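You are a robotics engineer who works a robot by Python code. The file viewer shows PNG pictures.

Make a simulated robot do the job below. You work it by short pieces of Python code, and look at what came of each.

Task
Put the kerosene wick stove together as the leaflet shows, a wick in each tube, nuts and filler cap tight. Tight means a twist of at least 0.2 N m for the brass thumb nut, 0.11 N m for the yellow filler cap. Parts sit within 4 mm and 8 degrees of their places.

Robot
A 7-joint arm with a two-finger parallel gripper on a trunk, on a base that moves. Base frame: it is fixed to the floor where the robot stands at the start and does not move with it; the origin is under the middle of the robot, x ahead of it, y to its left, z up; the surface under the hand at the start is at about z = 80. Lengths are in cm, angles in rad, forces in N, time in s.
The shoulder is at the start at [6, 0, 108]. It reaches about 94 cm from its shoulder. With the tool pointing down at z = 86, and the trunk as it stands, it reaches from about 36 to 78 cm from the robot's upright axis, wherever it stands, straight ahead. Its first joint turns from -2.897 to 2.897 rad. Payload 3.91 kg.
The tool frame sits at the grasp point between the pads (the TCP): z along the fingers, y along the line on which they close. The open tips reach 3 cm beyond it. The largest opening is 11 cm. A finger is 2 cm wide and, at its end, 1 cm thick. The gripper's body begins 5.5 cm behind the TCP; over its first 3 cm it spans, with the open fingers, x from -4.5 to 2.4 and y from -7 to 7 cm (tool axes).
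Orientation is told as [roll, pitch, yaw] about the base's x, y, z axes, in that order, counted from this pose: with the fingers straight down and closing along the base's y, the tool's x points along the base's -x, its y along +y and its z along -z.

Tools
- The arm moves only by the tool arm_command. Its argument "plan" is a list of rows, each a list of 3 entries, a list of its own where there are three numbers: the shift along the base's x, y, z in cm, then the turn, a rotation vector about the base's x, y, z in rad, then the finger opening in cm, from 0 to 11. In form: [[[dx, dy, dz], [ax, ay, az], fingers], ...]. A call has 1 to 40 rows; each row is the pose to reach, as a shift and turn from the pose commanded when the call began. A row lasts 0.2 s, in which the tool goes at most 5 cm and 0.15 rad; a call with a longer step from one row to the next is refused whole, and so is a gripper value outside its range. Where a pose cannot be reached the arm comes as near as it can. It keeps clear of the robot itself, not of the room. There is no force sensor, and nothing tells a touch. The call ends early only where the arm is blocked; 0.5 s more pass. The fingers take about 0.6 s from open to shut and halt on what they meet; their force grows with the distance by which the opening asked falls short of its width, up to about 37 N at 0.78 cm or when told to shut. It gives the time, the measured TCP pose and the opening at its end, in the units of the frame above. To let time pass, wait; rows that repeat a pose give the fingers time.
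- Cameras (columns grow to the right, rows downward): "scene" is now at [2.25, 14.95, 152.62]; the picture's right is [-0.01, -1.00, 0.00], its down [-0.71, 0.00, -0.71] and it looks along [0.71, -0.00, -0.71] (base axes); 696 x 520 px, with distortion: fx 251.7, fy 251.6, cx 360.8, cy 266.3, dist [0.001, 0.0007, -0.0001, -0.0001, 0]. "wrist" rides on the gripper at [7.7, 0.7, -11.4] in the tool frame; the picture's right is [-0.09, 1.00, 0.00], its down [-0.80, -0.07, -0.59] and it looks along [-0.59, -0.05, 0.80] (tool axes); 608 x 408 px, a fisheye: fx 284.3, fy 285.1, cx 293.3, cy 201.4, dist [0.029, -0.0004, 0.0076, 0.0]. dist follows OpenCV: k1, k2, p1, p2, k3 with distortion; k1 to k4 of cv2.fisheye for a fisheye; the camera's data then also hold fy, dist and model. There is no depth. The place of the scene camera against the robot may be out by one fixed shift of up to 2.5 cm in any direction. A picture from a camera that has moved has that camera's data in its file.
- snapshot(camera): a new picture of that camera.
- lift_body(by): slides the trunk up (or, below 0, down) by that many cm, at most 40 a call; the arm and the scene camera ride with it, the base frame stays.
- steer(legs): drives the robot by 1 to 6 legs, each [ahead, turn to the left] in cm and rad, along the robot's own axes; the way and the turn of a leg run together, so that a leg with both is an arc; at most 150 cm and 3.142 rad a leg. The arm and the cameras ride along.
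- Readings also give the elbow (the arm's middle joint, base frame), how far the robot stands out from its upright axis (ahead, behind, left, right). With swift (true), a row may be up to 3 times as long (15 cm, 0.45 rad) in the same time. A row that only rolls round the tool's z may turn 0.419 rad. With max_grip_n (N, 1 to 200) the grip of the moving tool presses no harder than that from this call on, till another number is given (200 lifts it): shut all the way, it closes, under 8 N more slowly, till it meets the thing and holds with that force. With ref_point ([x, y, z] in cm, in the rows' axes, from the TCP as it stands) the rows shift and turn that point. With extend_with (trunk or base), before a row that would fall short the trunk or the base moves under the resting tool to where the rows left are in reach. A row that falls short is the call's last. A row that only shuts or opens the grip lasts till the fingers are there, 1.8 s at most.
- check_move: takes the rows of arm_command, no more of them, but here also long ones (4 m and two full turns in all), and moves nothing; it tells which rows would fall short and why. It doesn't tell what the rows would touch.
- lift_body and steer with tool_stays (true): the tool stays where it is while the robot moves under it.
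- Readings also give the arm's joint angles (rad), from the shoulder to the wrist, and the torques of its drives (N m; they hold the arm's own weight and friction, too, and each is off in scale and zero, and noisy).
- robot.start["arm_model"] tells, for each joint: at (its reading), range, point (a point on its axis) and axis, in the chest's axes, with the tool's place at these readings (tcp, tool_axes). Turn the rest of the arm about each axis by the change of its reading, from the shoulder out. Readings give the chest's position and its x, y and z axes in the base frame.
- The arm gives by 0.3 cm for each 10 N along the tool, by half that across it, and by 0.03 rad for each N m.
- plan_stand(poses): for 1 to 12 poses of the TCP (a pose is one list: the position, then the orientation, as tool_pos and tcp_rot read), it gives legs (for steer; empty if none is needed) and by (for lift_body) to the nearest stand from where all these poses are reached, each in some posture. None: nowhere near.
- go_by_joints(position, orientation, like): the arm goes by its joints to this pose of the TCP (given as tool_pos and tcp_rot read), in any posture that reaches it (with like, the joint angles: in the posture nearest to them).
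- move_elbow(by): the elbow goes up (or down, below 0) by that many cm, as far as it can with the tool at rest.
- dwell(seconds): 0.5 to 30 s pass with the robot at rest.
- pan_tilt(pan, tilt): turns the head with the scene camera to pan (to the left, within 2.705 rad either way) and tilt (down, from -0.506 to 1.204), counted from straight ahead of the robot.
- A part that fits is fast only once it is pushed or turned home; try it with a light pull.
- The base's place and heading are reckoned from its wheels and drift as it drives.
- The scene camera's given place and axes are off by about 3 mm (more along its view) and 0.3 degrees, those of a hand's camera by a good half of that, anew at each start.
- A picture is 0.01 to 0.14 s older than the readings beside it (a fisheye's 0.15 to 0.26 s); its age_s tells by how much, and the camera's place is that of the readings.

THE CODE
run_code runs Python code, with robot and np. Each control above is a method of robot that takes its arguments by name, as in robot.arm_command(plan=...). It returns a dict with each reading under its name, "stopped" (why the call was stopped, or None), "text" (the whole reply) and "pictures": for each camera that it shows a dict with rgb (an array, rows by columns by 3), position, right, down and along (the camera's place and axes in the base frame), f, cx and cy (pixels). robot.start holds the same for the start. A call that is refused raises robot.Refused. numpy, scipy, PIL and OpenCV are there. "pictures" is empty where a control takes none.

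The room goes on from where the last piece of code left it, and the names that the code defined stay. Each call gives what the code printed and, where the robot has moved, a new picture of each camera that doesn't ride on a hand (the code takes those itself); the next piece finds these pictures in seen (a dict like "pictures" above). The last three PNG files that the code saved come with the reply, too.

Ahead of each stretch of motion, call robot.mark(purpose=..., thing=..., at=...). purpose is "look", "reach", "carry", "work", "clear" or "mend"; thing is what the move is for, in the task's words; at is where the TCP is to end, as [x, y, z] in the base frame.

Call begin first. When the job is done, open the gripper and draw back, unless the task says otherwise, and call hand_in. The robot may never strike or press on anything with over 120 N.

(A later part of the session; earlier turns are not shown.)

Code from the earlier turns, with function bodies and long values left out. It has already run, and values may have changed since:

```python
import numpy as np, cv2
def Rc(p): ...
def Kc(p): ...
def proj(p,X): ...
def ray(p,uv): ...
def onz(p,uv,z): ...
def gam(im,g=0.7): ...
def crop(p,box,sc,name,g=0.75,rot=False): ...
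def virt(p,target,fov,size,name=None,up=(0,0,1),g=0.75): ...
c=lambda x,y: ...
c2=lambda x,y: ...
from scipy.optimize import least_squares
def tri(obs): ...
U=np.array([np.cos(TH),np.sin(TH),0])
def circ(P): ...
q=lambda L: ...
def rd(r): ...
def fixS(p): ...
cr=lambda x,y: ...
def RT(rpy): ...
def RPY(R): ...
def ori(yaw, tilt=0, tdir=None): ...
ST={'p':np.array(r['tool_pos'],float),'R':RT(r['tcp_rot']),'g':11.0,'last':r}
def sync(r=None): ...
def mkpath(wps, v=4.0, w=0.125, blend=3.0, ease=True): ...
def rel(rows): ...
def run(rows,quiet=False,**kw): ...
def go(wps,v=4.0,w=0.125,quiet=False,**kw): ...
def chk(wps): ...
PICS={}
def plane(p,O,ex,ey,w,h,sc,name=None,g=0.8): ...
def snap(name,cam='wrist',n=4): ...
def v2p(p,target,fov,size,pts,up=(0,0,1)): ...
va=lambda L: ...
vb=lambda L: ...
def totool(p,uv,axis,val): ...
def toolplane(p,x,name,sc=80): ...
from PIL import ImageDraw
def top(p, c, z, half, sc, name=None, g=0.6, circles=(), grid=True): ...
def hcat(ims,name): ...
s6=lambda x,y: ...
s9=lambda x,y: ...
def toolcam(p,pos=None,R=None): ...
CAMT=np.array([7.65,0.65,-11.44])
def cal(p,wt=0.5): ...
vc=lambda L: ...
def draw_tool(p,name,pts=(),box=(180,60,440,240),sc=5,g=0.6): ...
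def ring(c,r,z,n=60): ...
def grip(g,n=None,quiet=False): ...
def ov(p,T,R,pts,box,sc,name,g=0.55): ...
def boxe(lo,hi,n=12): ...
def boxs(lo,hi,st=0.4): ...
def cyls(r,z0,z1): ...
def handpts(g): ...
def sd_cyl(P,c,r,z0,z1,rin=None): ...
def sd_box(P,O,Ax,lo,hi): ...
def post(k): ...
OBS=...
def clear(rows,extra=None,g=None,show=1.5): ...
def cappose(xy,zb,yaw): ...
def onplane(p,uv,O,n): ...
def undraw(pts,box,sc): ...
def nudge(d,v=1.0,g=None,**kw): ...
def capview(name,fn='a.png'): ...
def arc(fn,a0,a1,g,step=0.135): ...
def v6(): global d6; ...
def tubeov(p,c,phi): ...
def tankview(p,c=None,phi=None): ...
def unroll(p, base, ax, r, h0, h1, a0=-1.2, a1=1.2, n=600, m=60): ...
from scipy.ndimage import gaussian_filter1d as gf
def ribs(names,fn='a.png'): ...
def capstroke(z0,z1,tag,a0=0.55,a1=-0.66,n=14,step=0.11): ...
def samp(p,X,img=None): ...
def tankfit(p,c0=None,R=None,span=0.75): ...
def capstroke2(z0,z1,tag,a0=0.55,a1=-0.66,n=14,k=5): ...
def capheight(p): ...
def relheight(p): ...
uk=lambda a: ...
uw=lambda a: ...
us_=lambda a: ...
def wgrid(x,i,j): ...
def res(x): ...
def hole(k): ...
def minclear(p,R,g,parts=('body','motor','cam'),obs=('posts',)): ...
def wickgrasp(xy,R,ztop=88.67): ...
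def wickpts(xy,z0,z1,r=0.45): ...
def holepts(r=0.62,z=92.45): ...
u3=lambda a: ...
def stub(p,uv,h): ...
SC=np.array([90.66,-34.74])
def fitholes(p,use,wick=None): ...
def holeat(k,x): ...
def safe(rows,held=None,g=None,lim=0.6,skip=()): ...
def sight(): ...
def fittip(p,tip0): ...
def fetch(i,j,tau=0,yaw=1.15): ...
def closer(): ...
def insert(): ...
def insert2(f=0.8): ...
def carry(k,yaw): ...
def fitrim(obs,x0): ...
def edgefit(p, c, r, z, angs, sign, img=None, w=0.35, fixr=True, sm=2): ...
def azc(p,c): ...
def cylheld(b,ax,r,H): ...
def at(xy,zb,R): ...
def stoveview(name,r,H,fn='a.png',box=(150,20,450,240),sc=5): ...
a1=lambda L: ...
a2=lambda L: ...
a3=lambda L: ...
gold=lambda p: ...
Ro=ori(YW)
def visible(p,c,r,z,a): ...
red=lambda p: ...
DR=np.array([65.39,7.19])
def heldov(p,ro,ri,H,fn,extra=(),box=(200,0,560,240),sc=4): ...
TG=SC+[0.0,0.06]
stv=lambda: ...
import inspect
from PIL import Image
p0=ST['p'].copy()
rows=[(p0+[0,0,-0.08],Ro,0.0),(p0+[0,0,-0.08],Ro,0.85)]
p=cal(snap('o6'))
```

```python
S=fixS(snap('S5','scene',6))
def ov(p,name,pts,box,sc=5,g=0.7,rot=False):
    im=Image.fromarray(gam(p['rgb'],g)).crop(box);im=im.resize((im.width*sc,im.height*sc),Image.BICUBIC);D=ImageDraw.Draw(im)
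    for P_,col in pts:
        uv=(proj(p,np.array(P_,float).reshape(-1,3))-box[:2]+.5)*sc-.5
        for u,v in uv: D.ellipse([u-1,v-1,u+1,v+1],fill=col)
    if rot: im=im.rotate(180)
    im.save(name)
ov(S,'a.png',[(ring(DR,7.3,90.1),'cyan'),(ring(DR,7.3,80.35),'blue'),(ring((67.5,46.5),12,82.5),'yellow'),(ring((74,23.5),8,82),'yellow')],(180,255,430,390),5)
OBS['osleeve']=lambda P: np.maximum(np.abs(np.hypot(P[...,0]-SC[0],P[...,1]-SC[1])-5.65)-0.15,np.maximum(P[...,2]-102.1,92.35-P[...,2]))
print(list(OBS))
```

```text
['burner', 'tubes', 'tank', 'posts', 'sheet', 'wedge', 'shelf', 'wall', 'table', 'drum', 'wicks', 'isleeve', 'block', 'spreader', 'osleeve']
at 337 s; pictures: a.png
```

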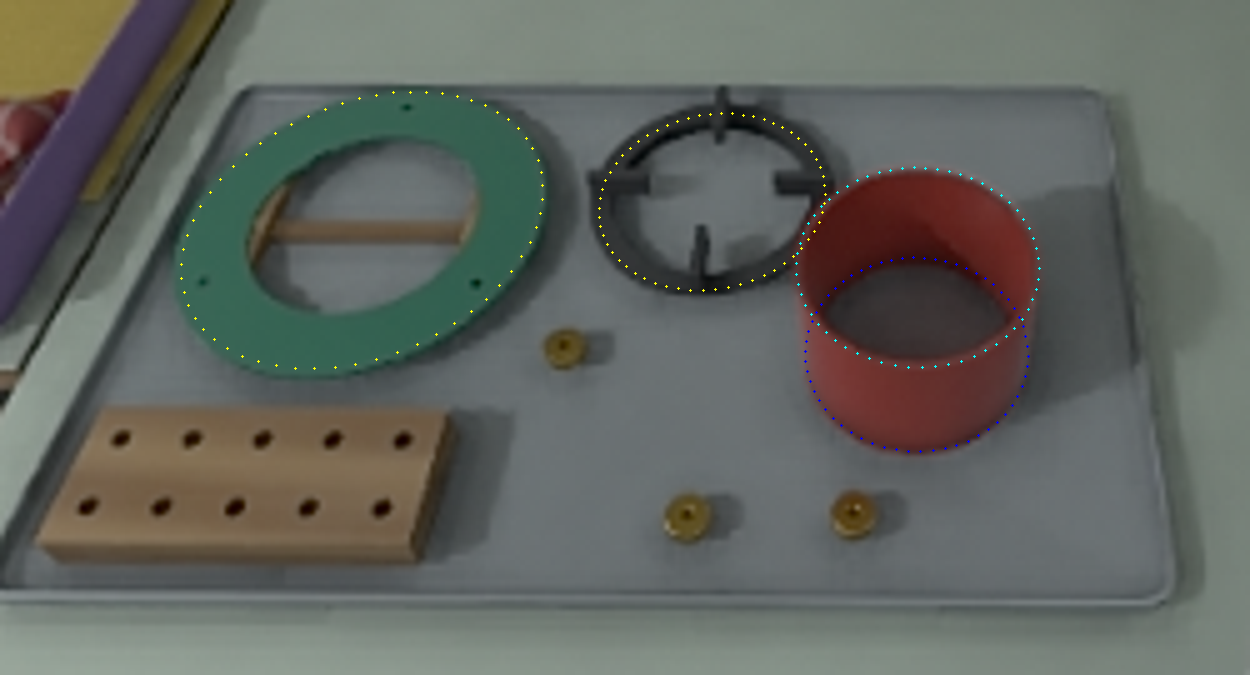

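```python
OBS['osleeve']=lambda P: sd_cyl(P,SC,5.8,92.35,102.1,5.5)
OBS['drum']=lambda P: sd_cyl(P,DR,7.3,80.35,90.1,7.0)
p0=ST['p'].copy()
pd=np.r_[np.array(DR)-7.15*U[:2],0]
wps=[(p0+[0,0,4.0],Ro,0.85),(p0+[0,0,9.5],Ro,1.5),(np.array([72,-14,112.5]),Ro,3),(pd+[0,0,103],Ro,3),(pd+[0,0,97.0],Ro,3)]
rows=mkpath(wps,[1.5,3,4,4,2])
clear(rows[4:],show=5)
print(robot.check_move(plan=rel(rows))['text'])
```

```text
18 rows {('finger', 'drum'): (4.1, 17)}
every row is in reach
at 337 s; pictures: scene
```

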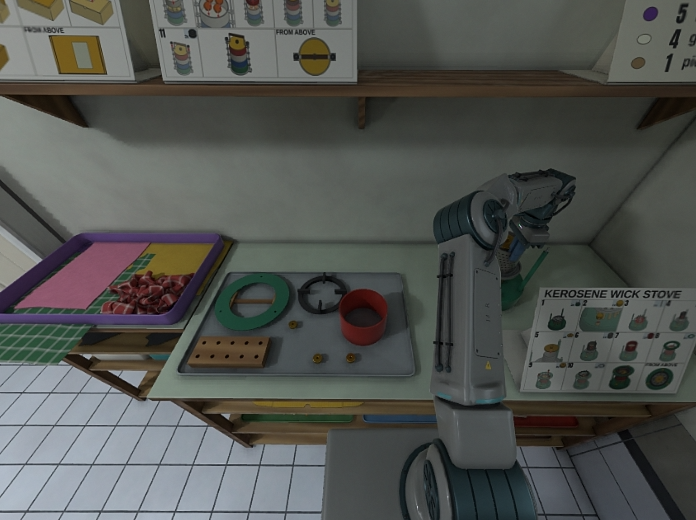

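```python
robot.mark(purpose='clear',thing='outer perforated sleeve',at=[float(p0[0]),float(p0[1]),float(p0[2]+9.5)])
go(wps[:2],[1.5,3])
p=cal(snap('o7'));PICS['o7']=p
draw_tool(p,'a.png',[(ring(SC,5.8,102.1),'red'),(ring(SC,5.5,102.1),'red'),(ring(SC,7.8,93.2),'cyan'),(ring(SC,3.88,101.65),'blue')],box=(220,0,520,220),sc=4)
robot.mark(purpose='reach',thing='red drum',at=[float(pd[0]),float(pd[1]),92.0])
go(wps[2:],[4,4,1.5])
p=cal(snap('d1'));PICS['d1']=p
draw_tool(p,'b.png',[(ring(DR,7.3,90.1),'cyan'),(ring(DR,7.0,90.1),'cyan'),(ring(DR,7.3,80.35),'blue')],box=(200,0,560,240),sc=4)
```

```text
t 339.1 pos [85.22, -35.93, 112.34] rot [0.004, -0.003, -1.39] gap 1.48 err [ 0.08 -0.22  0.01] [-0.002 -0.004 -0.001] 
  q [0.058, 0.922, -1.126, 1.033, 0.803, 1.583, 0.634] tau [0.43, -33.05, -7.63, -9.06, 0.08, -0.04, -0.07]
t 343.4 pos [58.46, 5.87, 96.87] rot [0.002, -0.001, -1.389] gap 3.0 err [ 0.1  -0.03 -0.13] [-0.001 -0.002  0.   ] 
  q [-1.443, 0.791, -1.386, 2.224, 0.97, 1.011, 1.052] tau [0.01, -19.98, -8.31, -6.93, 0.1, -0.01, -0.07]
at 343 s; pictures: scene, a.png, b.png
```

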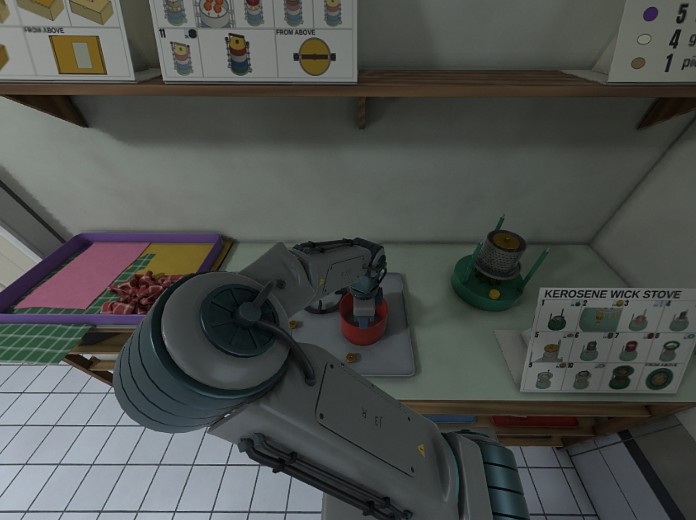

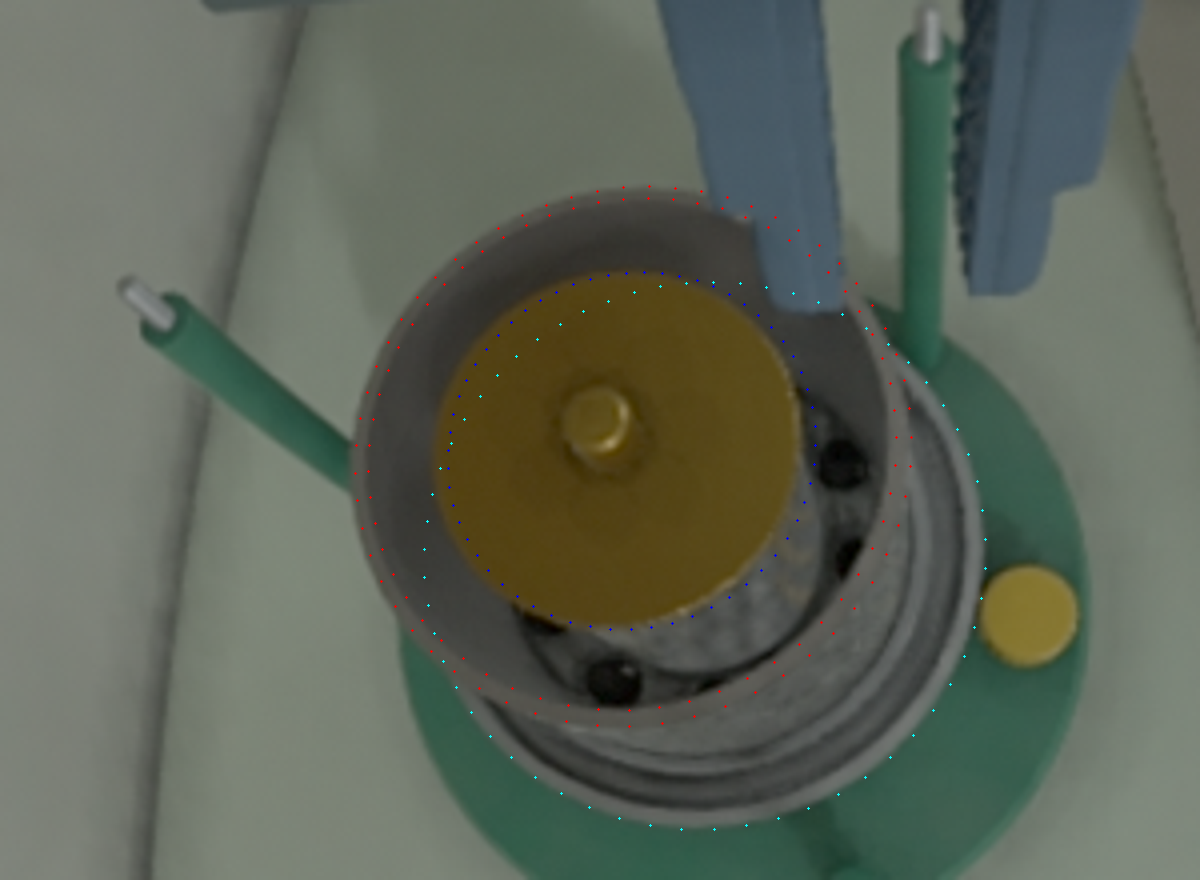

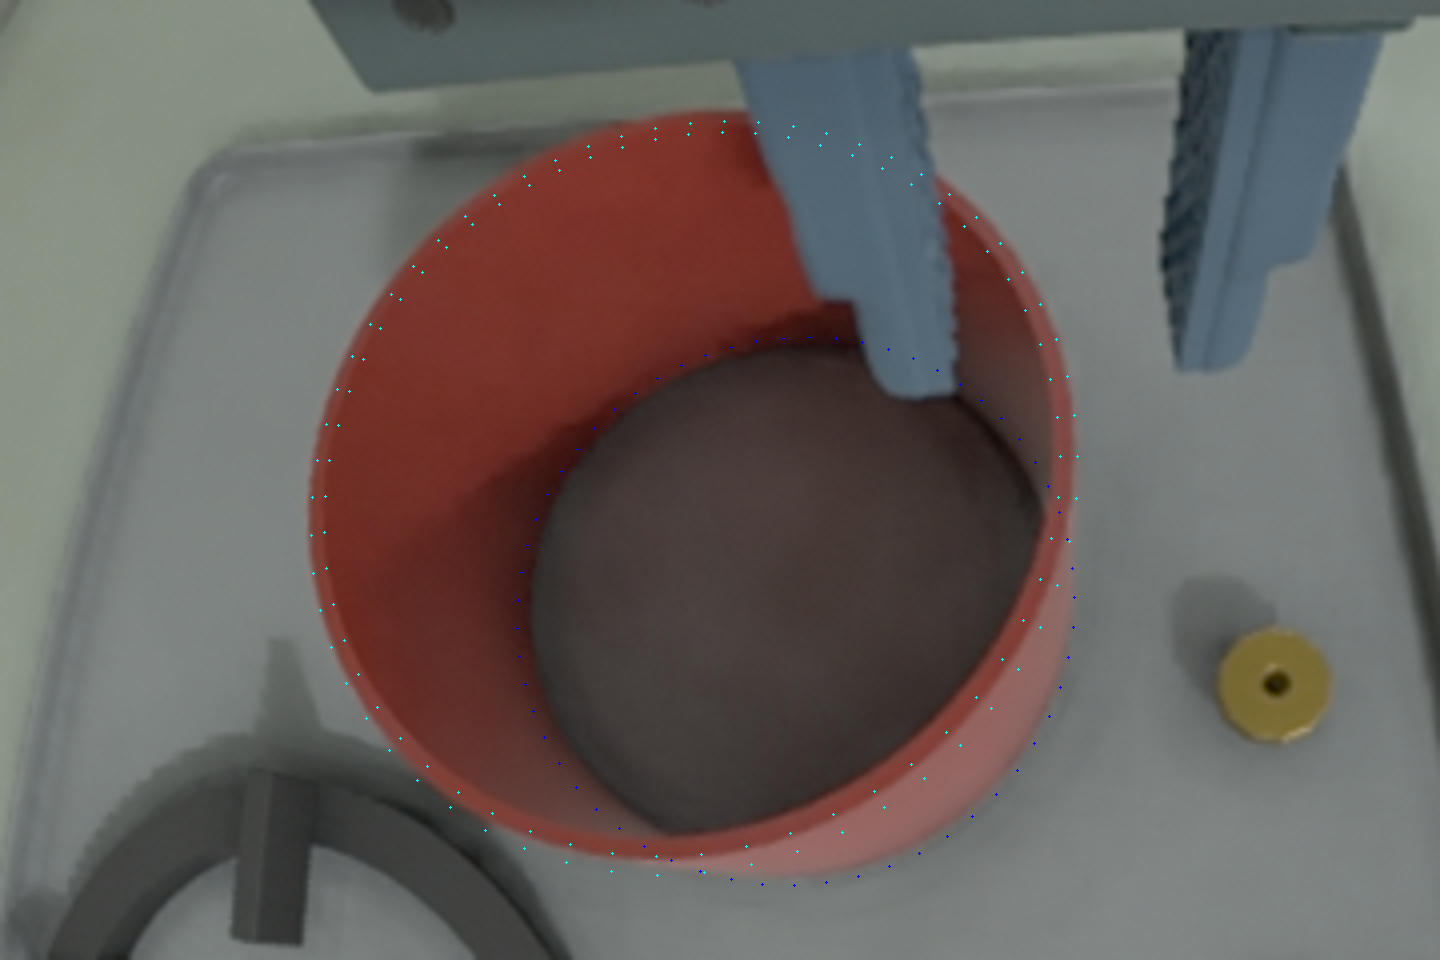

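```python
print(ST['last']['elbow'])
p=PICS['d1']
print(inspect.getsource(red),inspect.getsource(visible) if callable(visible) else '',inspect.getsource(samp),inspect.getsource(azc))
print(p['position'])
```

```text
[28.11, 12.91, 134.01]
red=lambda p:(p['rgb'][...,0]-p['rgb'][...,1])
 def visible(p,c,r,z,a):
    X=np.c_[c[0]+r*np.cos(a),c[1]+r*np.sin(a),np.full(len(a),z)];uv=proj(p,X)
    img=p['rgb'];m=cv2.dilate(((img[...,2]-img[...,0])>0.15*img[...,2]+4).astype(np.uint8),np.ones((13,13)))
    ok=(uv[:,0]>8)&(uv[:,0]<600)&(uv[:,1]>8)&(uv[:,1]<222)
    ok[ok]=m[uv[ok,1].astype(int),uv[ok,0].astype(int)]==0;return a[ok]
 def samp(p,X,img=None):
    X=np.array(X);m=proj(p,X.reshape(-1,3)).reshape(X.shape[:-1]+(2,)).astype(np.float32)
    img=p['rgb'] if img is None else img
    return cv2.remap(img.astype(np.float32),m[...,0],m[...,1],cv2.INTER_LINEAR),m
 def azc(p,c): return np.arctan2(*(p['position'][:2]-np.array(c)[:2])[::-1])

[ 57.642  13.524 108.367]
at 343 s; pictures: none, as the robot has not moved
```

```python
p=PICS['d1'];az=azc(p,DR);A=np.linspace(0,2*np.pi,120,endpoint=False)
def near(az,h,n=30): return az+np.linspace(-h,h,n)
rd=red(p);chrom=rd/p['rgb'].sum(2)
# bottom inner far edge, bottom outer near edge
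def edgepts(p,c,r,z,angs,sign,img,w=0.5,sm=2):
    rr=np.linspace(r-w,r+w,61);a=np.array(angs)
    X=np.stack(np.broadcast_arrays(c[0]+np.cos(a)[:,None]*rr,c[1]+np.sin(a)[:,None]*rr,z),-1)
    v,m=samp(p,X,img);g=gf(v,sm,axis=1,order=1)*sign;i=g[:,2:-2].argmax(1)+2
    return X[np.arange(len(a)),i]
def dirs(p,X): d=X-p['position'];return d/np.linalg.norm(d,axis=1)[:,None]
def atz(p,X,z): d=X-p['position'];return p['position']+d*((z-p['position'][2])/d[:,2])[:,None]
E1=edgepts(p,DR,7.0,80.35,visible(p,DR,7,80.35,near(az+np.pi,1.5,50)),+1,rd,0.7)
E2=edgepts(p,DR,7.3,80.35,near(az,0.7),-1,rd,0.7)
E3=edgepts(p,DR,7.3,90.1,visible(p,DR,7.3,90.1,near(az+np.pi,2.0,70)),-1,rd,0.7)
E4=edgepts(p,DR,7.3,90.1,near(az,0.7),+1,p['rgb'][...,1],0.5)
E5=edgepts(p,DR,7.0,90.1,near(az,0.7),+1,rd,0.5)
def res(x):
    c=x[:2];ro,ri,zt=x[2:]
    f=lambda E,z,r: np.hypot(*(atz(p,E,z)[:,:2]-c).T)-r
    return np.r_[f(E1,80.35,ri),f(E2,80.35,ro),f(E3,zt,ro),f(E4,zt,ro),f(E5,zt,ri)]
f=least_squares(res,[*DR,7.3,7.0,90.1],loss='soft_l1',f_scale=0.03);print(f.x,np.median(abs(f.fun)))
x=f.x
draw_tool(p,'b.png',[(ring(x[:2],x[2],x[4]),'cyan'),(ring(x[:2],x[3],x[4]),'cyan'),(ring(x[:2],x[3],80.35),'blue'),(ring(x[:2],x[2],80.35),'blue')],box=(260,10,490,230),sc=5)
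```

```text
code103:3: RuntimeWarning: invalid value encountered in divide
  rd=red(p);chrom=rd/p['rgb'].sum(2)
[65.428  7.015  7.268  6.913 90.281] 0.009820769959735465
at 343 s; pictures: b.png
```

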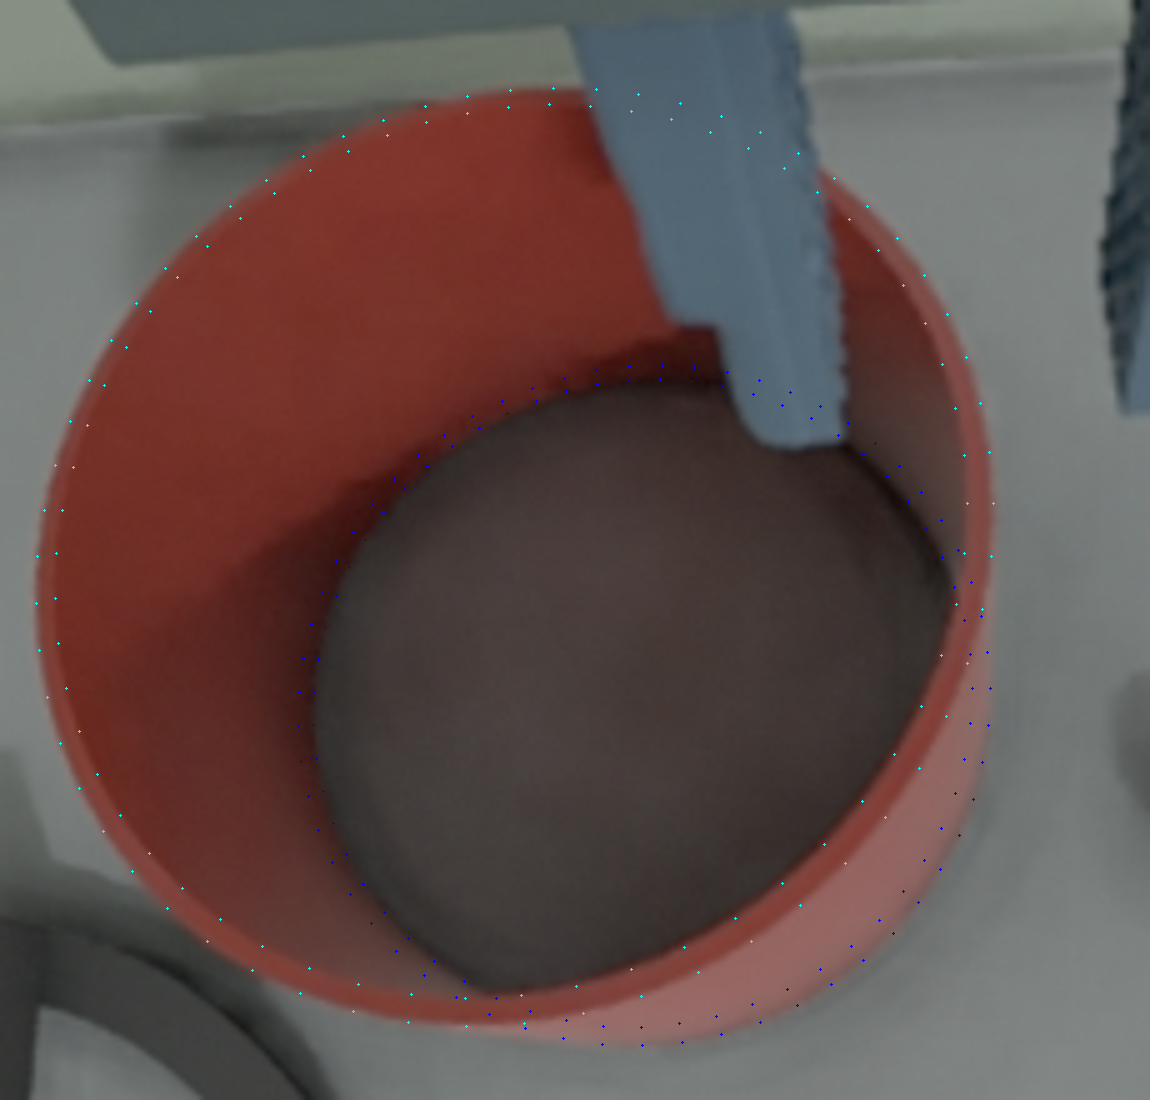

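```python
p=PICS['d1']
def tl(p,pts): return p['T']+np.array(pts,float)@p['R'].T
L=[]
for s in (1,-1):
    for y in (1.5,2.5):
        L+= [[1,s*y,z] for z in np.linspace(0,3,13)]
draw_tool(p,'a.png',[(tl(p,L),'red')],box=(205,125,375,200),sc=8)
p=PICS['o7']
top(p,SC,93.2,9,55,'b.png',0.5,circles=[(*SC,7.8),(*SC,7.4),(*SC,6.4)])
```

```text
at 343 s; pictures: a.png, b.png
```

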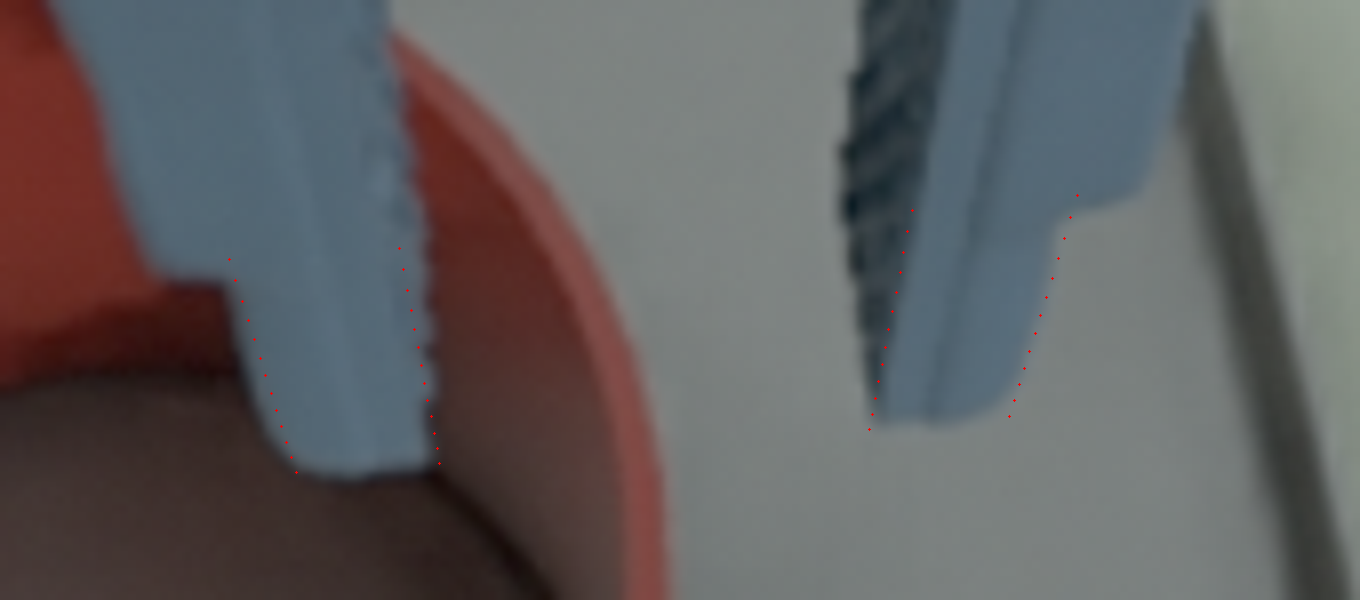

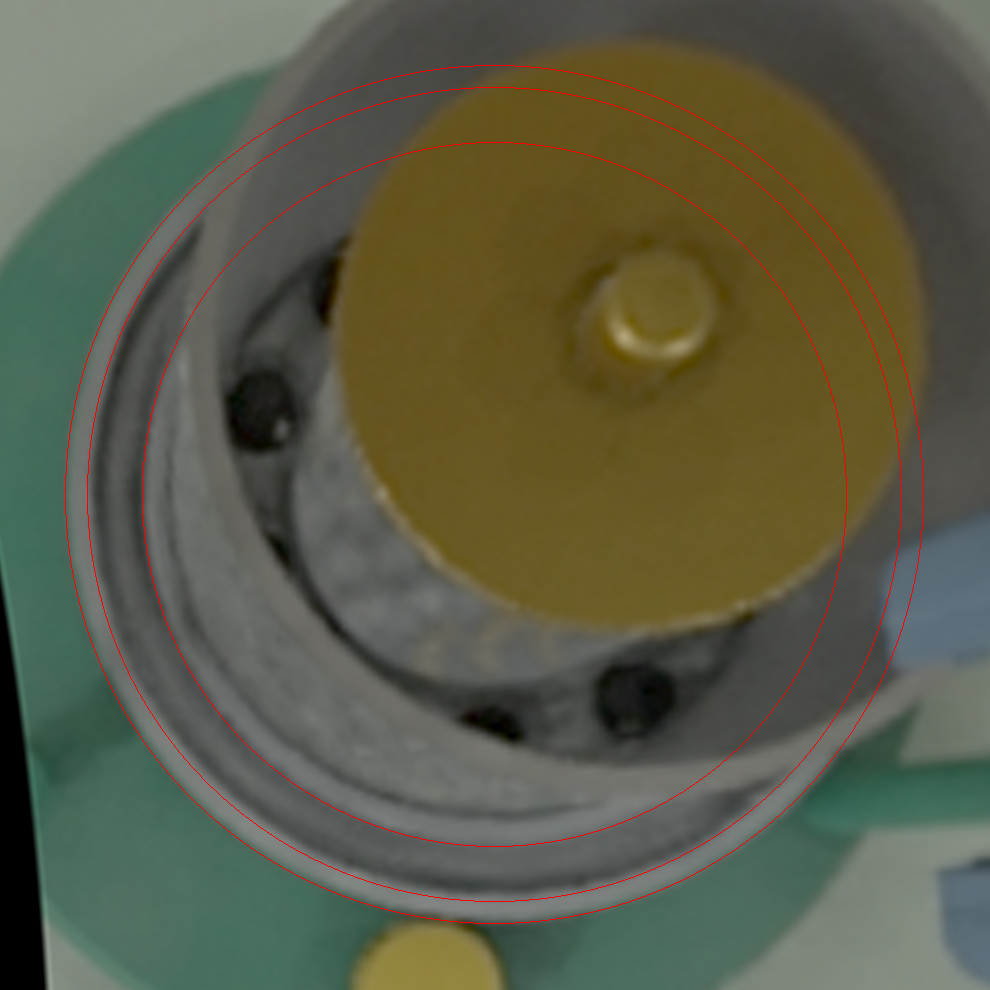

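```python
DR=np.array([65.43,7.02]);DH=9.93
print(PICS['d1']['T'],ST['p'])
pg=np.r_[DR-7.055*U[:2],91.58]
robot.mark(purpose='reach',thing='red drum',at=[float(v) for v in pg])
go([(pg+[0,0,2.0],Ro,2.4),(pg,Ro,2.0)],[1.5,0.8])
grip(0,30)
p=cal(snap('d2'));PICS['d2']=p
draw_tool(p,'b.png',[(ring(DR,7.27,90.28),'cyan'),(ring(DR,6.91,90.28),'cyan'),(ring(DR,6.91,80.35),'blue'),(ring(DR,7.27,80.35),'blue')],box=(240,0,560,240),sc=4)
```

```text
[58.433  5.875 96.935] [58.358  5.899 97.   ]
t 345.3 pos [58.67, 5.67, 91.6] rot [0.001, -0.003, -1.389] gap 2.08 err [ 0.18 -0.08  0.02] [-0.003 -0.002  0.   ] 
  q [-1.344, 0.859, -1.234, 2.25, 1.112, 0.922, 0.955] tau [0.41, -20.9, -7.88, -5.94, 0.1, -0.08, -0.02]
t 346.3 pos [58.65, 5.71, 91.6] rot [-0.002, -0.001, -1.387] gap 0.35 err [ 0.16 -0.04  0.02] [-0.001  0.002  0.002] 
  q [-1.346, 0.859, -1.234, 2.25, 1.112, 0.922, 0.955] tau [0.63, -21.68, -8.4, -5.37, 0.01, -0.05, -0.01]
at 346 s; pictures: scene, b.png
```

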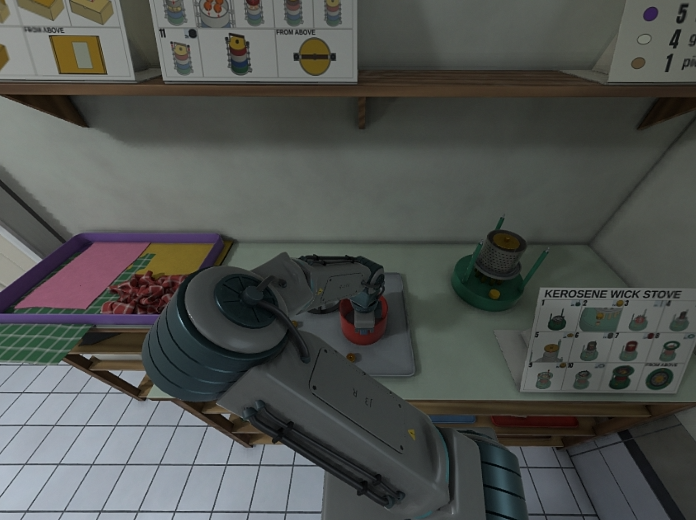

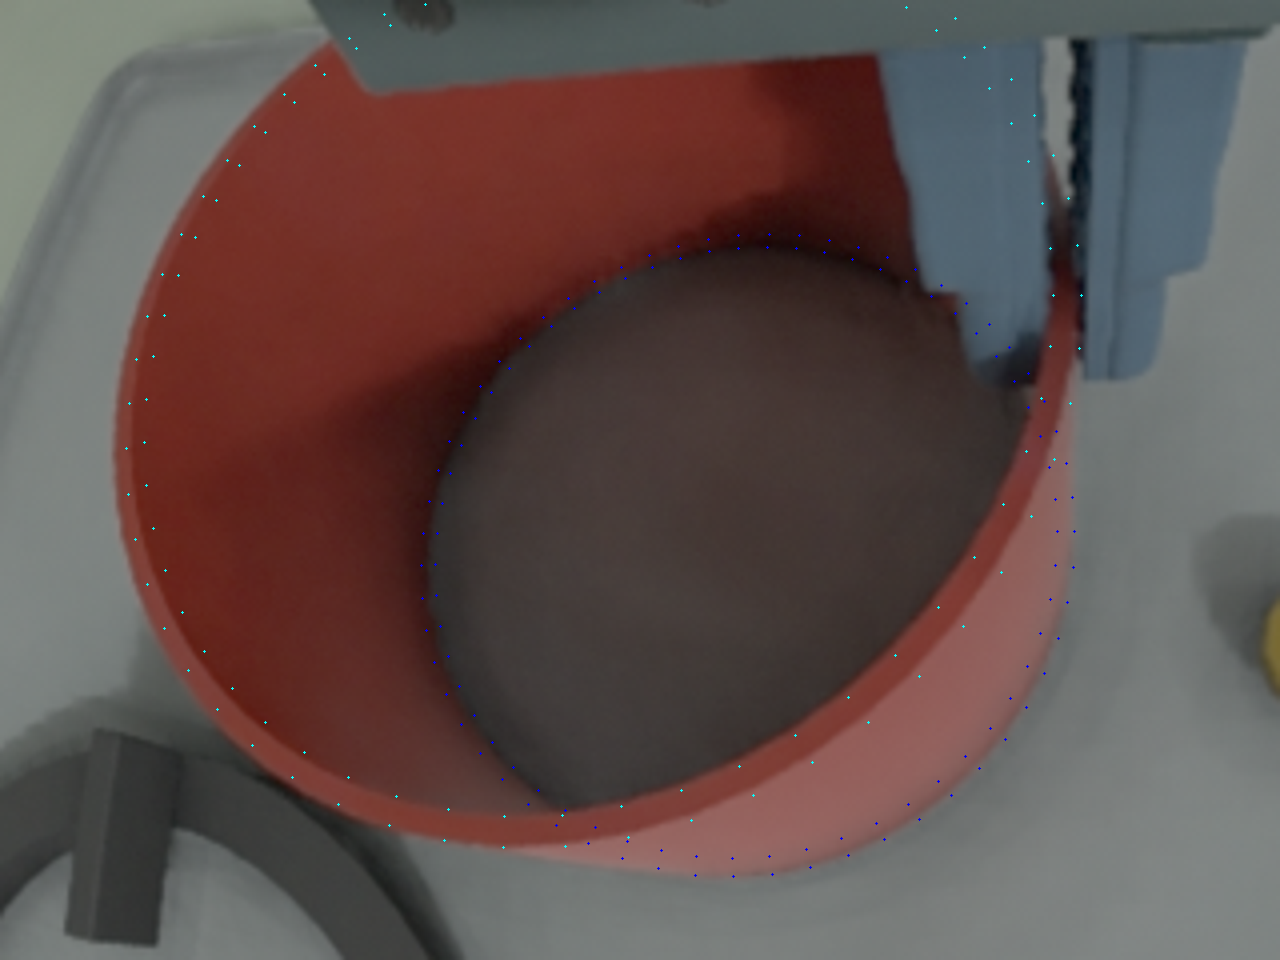

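```python
HB_=np.array([0,7.055,11.23])
del OBS['drum']
held=cylheld(HB_,np.array([0,0,-1.]),7.27,10.1)
p0=ST['p'].copy()
pe,_=at(TG,107.0,Ro)
wps=[(p0+[0,0,3],Ro,0),(p0+[0,0,12],Ro,0),(np.array([66,-8,118.5]),Ro,0),(np.array([76,-24,119]),Ro,0),(pe+[0,0,0.7],Ro,0),(at(TG,105.5,Ro)[0],Ro,0)]
rows=mkpath(wps,[1.5,3,3.5,3.5,3,0.8])
clear(rows,extra=held,g=0.35,show=6)
print(robot.check_move(plan=rel(rows))['text'])
for r in rows[::2]: print(r[0].round(1))
```

```text
26 rows {('held', 'table'): (0.54, 0), ('held', 'posts'): (2.85, 20), ('held', 'osleeve'): (3.68, 25), ('held', 'spreader'): (4.79, 19), ('held', 'isleeve'): (5.53, 25), ('wrist', 'shelf'): (5.75, 25)}
every row is in reach
[58.5  5.7 92.1]
[58.5  5.7 95.5]
[ 58.5   5.7 101.3]
[ 59.9   3.1 106.4]
[ 62.3  -1.2 111.1]
[ 64.7  -5.6 115.8]
[ 67.6 -10.5 118.6]
[ 71.2 -16.3 118.8]
[ 74.8 -22.1 118.9]
[ 78.1 -27.3 119. ]
[ 81.3 -32.2 119. ]
[ 83.7 -35.9 118.5]
[ 83.7 -36.  117. ]
at 346 s; pictures: scene
```

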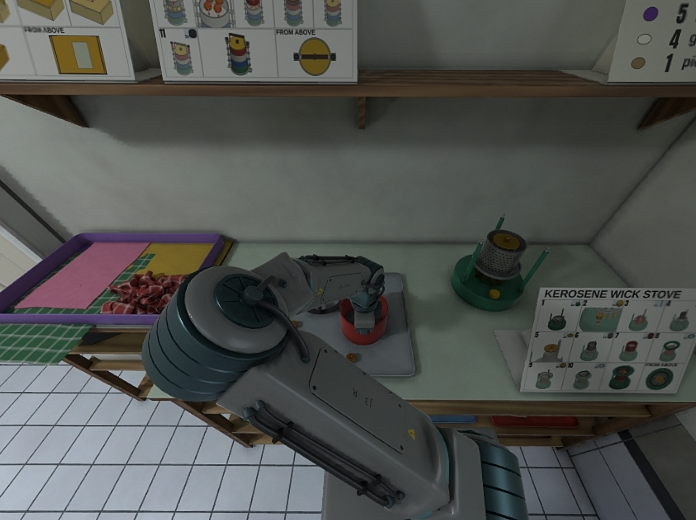

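```python
robot.mark(purpose='carry',thing='red drum',at=[float(v) for v in at(TG,92.35,Ro)[0]])
go(wps[:2],[1.5,3])
p=cal(snap('d3'));PICS['d3']=p
heldov(p,7.27,6.91,10.1,'b.png',box=(240,0,560,240))
a=PICS['d2']['rgb'];b=p['rgb']
im=np.stack([gam(a,0.6)[...,0],gam(b,0.6)[...,0],gam(b,0.6)[...,0]],-1)
Image.fromarray(im).crop((240,0,560,240)).resize((1280,960),Image.BICUBIC).rotate(180).save('a.png')
```

```text
t 348.4 pos [58.4, 5.61, 103.53] rot [-0.002, -0.001, -1.389] gap 0.35 err [-0.09 -0.14 -0.05] [-0.001  0.002  0.   ] 
  q [-1.546, 0.723, -1.557, 2.157, 0.815, 1.134, 1.148] tau [0.56, -18.58, -8.87, -9.61, 0.15, -0.11, -0.11]
at 348 s; pictures: scene, b.png, a.png
```

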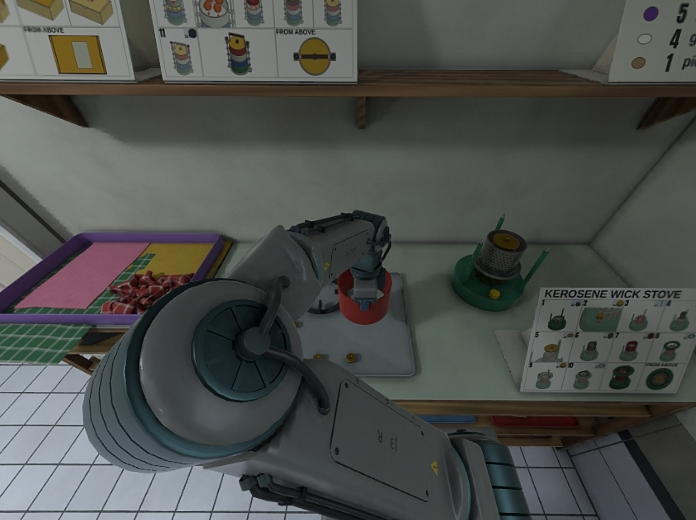

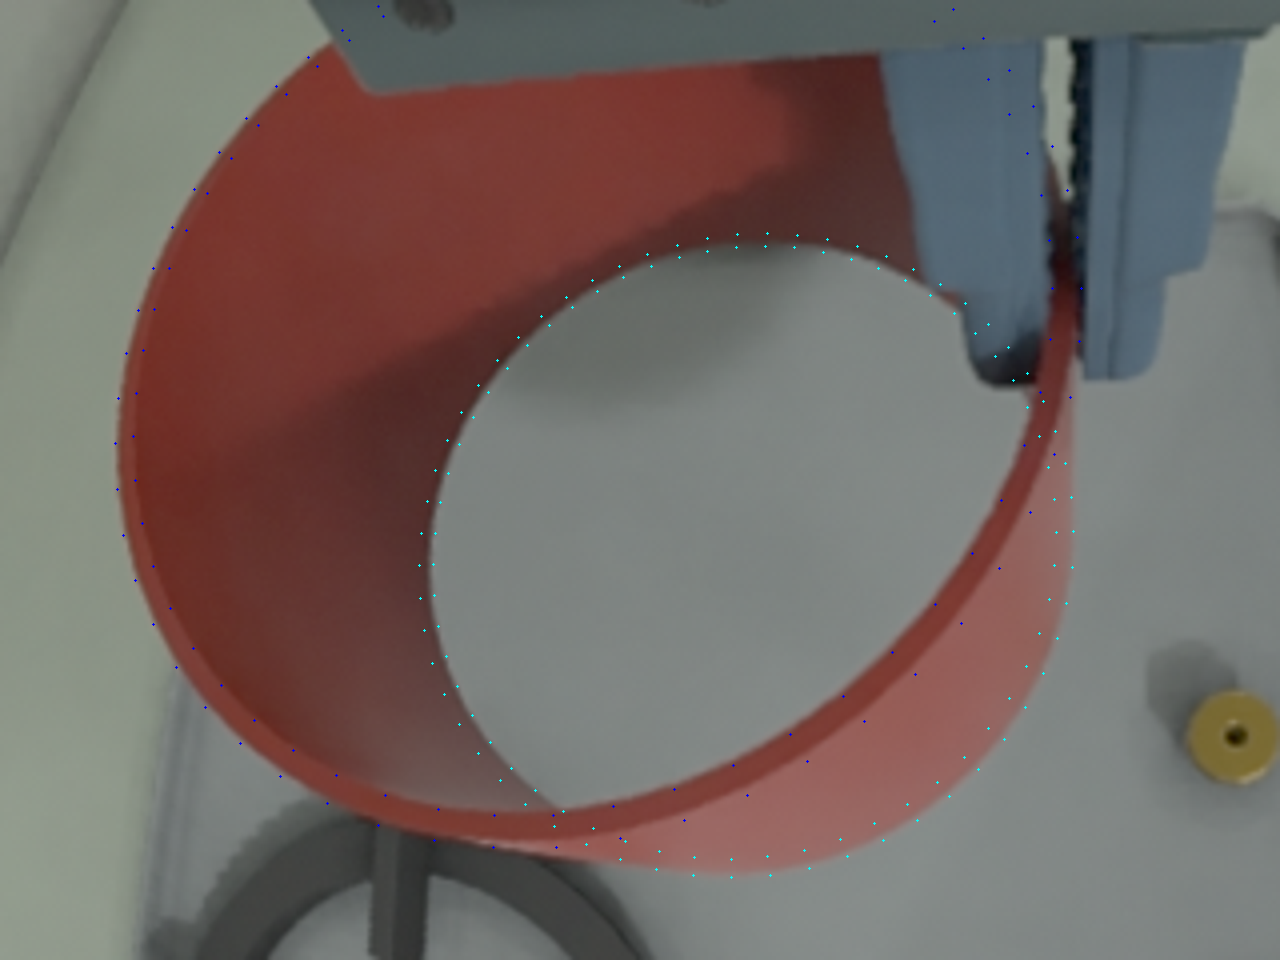

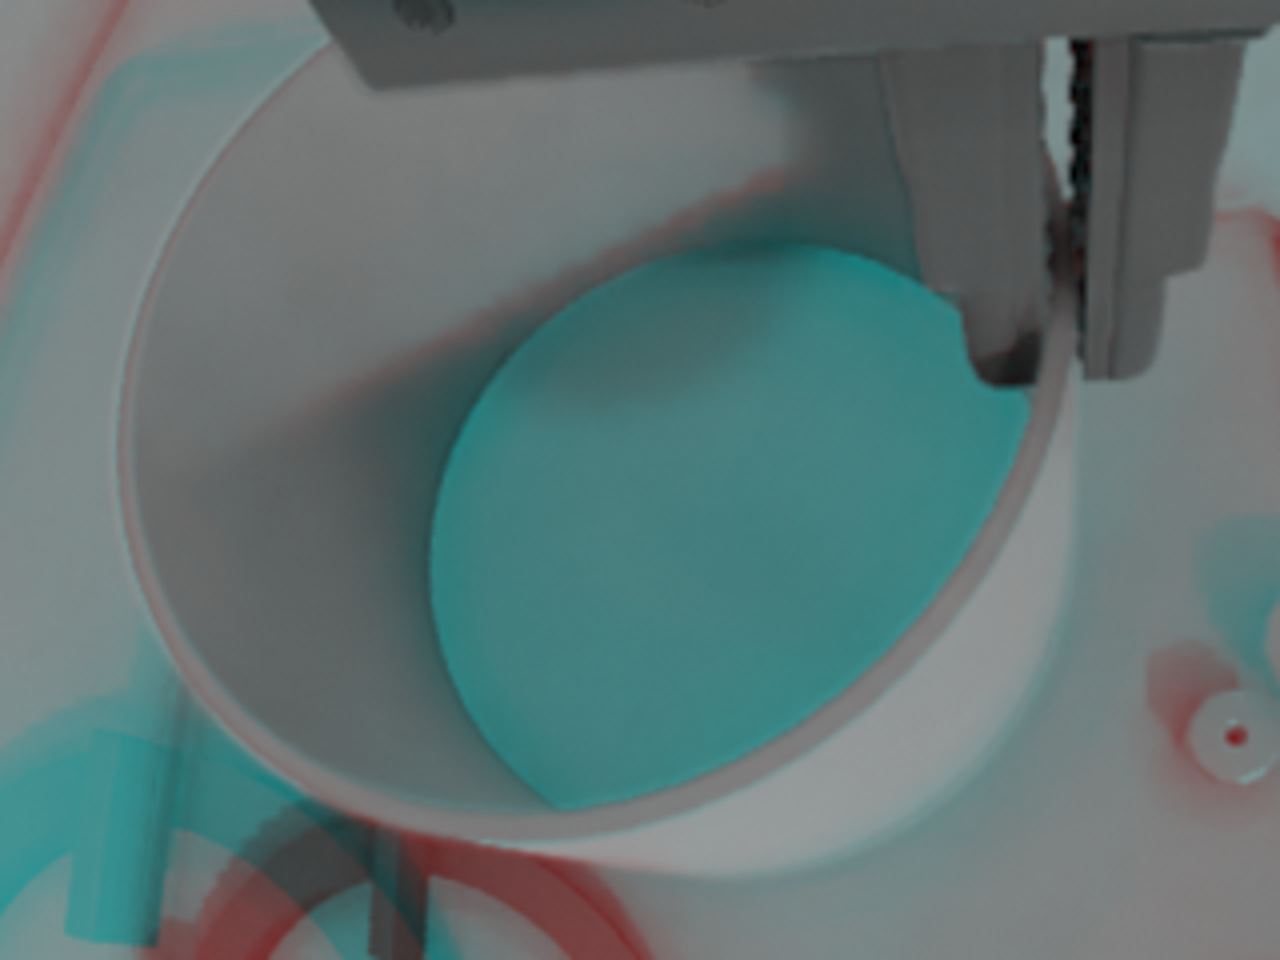

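```python
p=PICS['d3'];b=p['T']+p['R']@HB_;az=azc(p,b);rd=red(p)
zb=b[2];zt=zb+10.0
E1=edgepts(p,b,6.91,zb,visible(p,b,6.91,zb,near(az+np.pi,1.6,50)),+1,rd,0.5)
E2=edgepts(p,b,7.27,zb,near(az,0.8),-1,rd,0.5)
E3=edgepts(p,b,7.27,zt,visible(p,b,7.27,zt,np.r_[near(az+2.0,0.7,40),near(az-2.0,0.7,40)]),-1,rd,0.5)
E4=edgepts(p,b,7.27,zt,near(az,0.6),+1,p['rgb'][...,1],0.35)
E5=edgepts(p,b,6.91,zt,near(az,0.6),+1,rd,0.35)
def toolrays(p,E): return (E-p['position'])@p['R']
def res(x,fix=None):
    c=np.r_[x[:2],11.25+x[6]];ro,ri,H=x[2:5];n=np.array([x[7],x[5],-1.]);n/=np.linalg.norm(n)
    def f(E,h,r):
        d=toolrays(p,E);cc=c+h*n;s=((cc-CAMT)@n)/(d@n);return np.linalg.norm(CAMT+d*s[:,None]-cc,axis=1)-r
    return np.r_[f(E1,0,ri),f(E2,0,ro),f(E3,H,ro),f(E4,H,ro),f(E5,H,ri),(x[6]-0.05)*1,x[7]*3]
f=least_squares(res,[0,7.05,7.27,6.91,10,0,0,0],loss='soft_l1',f_scale=0.03);print(f.x.round(3),np.median(abs(f.fun)),len(E3))
```

```text
[-0.103  7.119  7.32   6.984 10.007  0.003  0.049 -0.005] 0.006273763960396028 40
at 348 s; pictures: none, as the robot has not moved
```

```python
HB_=np.array([-0.10,7.11,11.28]);DH=10.0
held=cylheld(HB_,np.array([0,0,-1.]),7.3,10.0)
pe,_=at(TG,107.0,Ro)
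wps=[(np.array([66,-8,118.5]),Ro,0),(np.array([76,-24,119]),Ro,0),(pe+[0,0,0.7],Ro,0),(at(TG,104.0,Ro)[0],Ro,0)]
rows=mkpath(wps,[3.5,3.5,3,0.9])
clear(rows,extra=held,g=0.35,show=6)
run(rows)
p=cal(snap('d4'));PICS['d4']=p
heldov(p,7.3,6.98,10.0,'b.png',extra=[(ring(SC,5.8,102.1),'red'),(ring(SC,3.88,101.65),'red')],box=(240,0,560,240))
```

```text
22 rows {('held', 'osleeve'): (2.38, 21), ('held', 'posts'): (2.64, 21), ('held', 'spreader'): (4.06, 21), ('held', 'isleeve'): (4.55, 21), ('wrist', 'shelf'): (5.8, 17)}
t 353.1 pos [83.73, -35.86, 115.25] rot [-0.002, -0.001, -1.389] gap 0.35 err [ 0.08  0.01 -0.03] [-0.001  0.002  0.   ] 
  q [0.058, 0.86, -1.11, 1.031, 0.747, 1.614, 0.642] tau [-0.16, -32.94, -7.18, -9.52, 0.15, -0.1, -0.02]
at 353 s; pictures: scene, b.png
```

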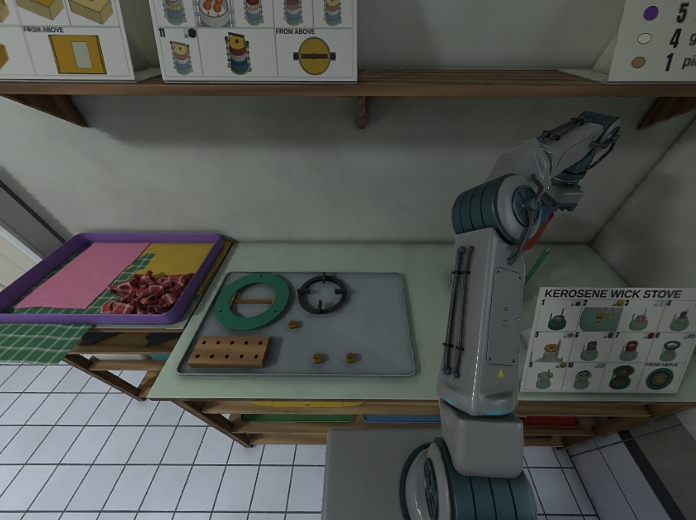

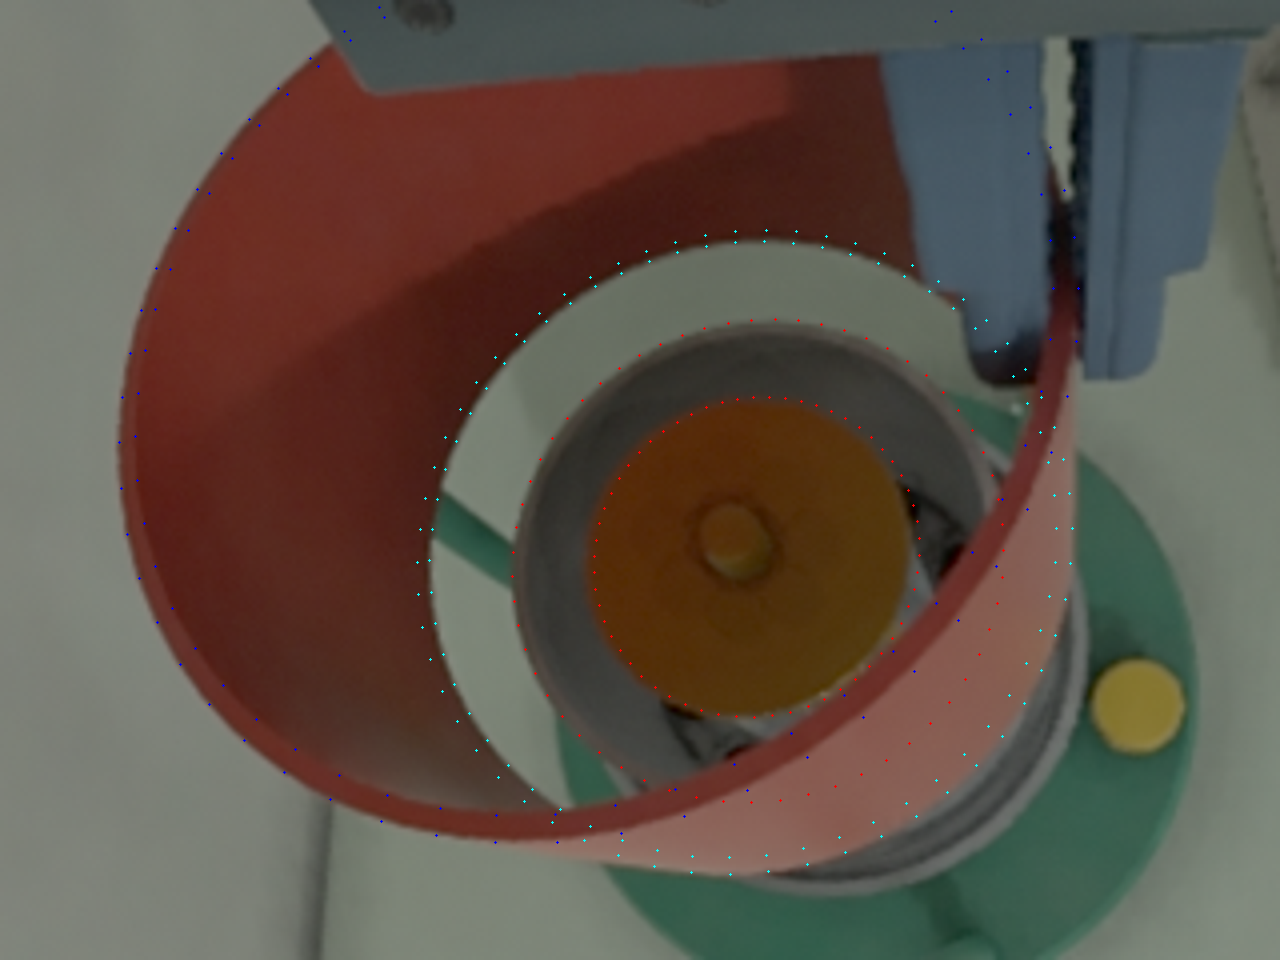

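```python
off=-0.15*U[:2]
go([(at(TG+off,97.0,Ro)[0],Ro,0),(at(TG+off,93.7,Ro)[0],Ro,0)],[1.4,0.6])
p=cal(snap('d5'));PICS['d5']=p
heldov(p,7.3,6.98,10.0,'b.png',extra=[(ring(SC,5.8,102.1),'red'),(ring(SC,7.8,93.2),'yellow'),(ring(SC,7.4,93.2),'yellow')],box=(270,0,450,200),sc=6)
print(p['T']+p['R']@HB_)
```

```text
t 356.1 pos [83.59, -36.0, 104.94] rot [-0.002, -0.001, -1.389] gap 0.35 err [ 0.09 -0.11 -0.04] [-0.001  0.002  0.   ] 
  q [0.002, 0.935, -1.077, 1.253, 0.803, 1.391, 0.559] tau [0.11, -34.94, -8.76, -9.71, 0.12, -0.1, -0.02]
[ 90.524 -34.747  93.643]
at 356 s; pictures: scene, b.png
```

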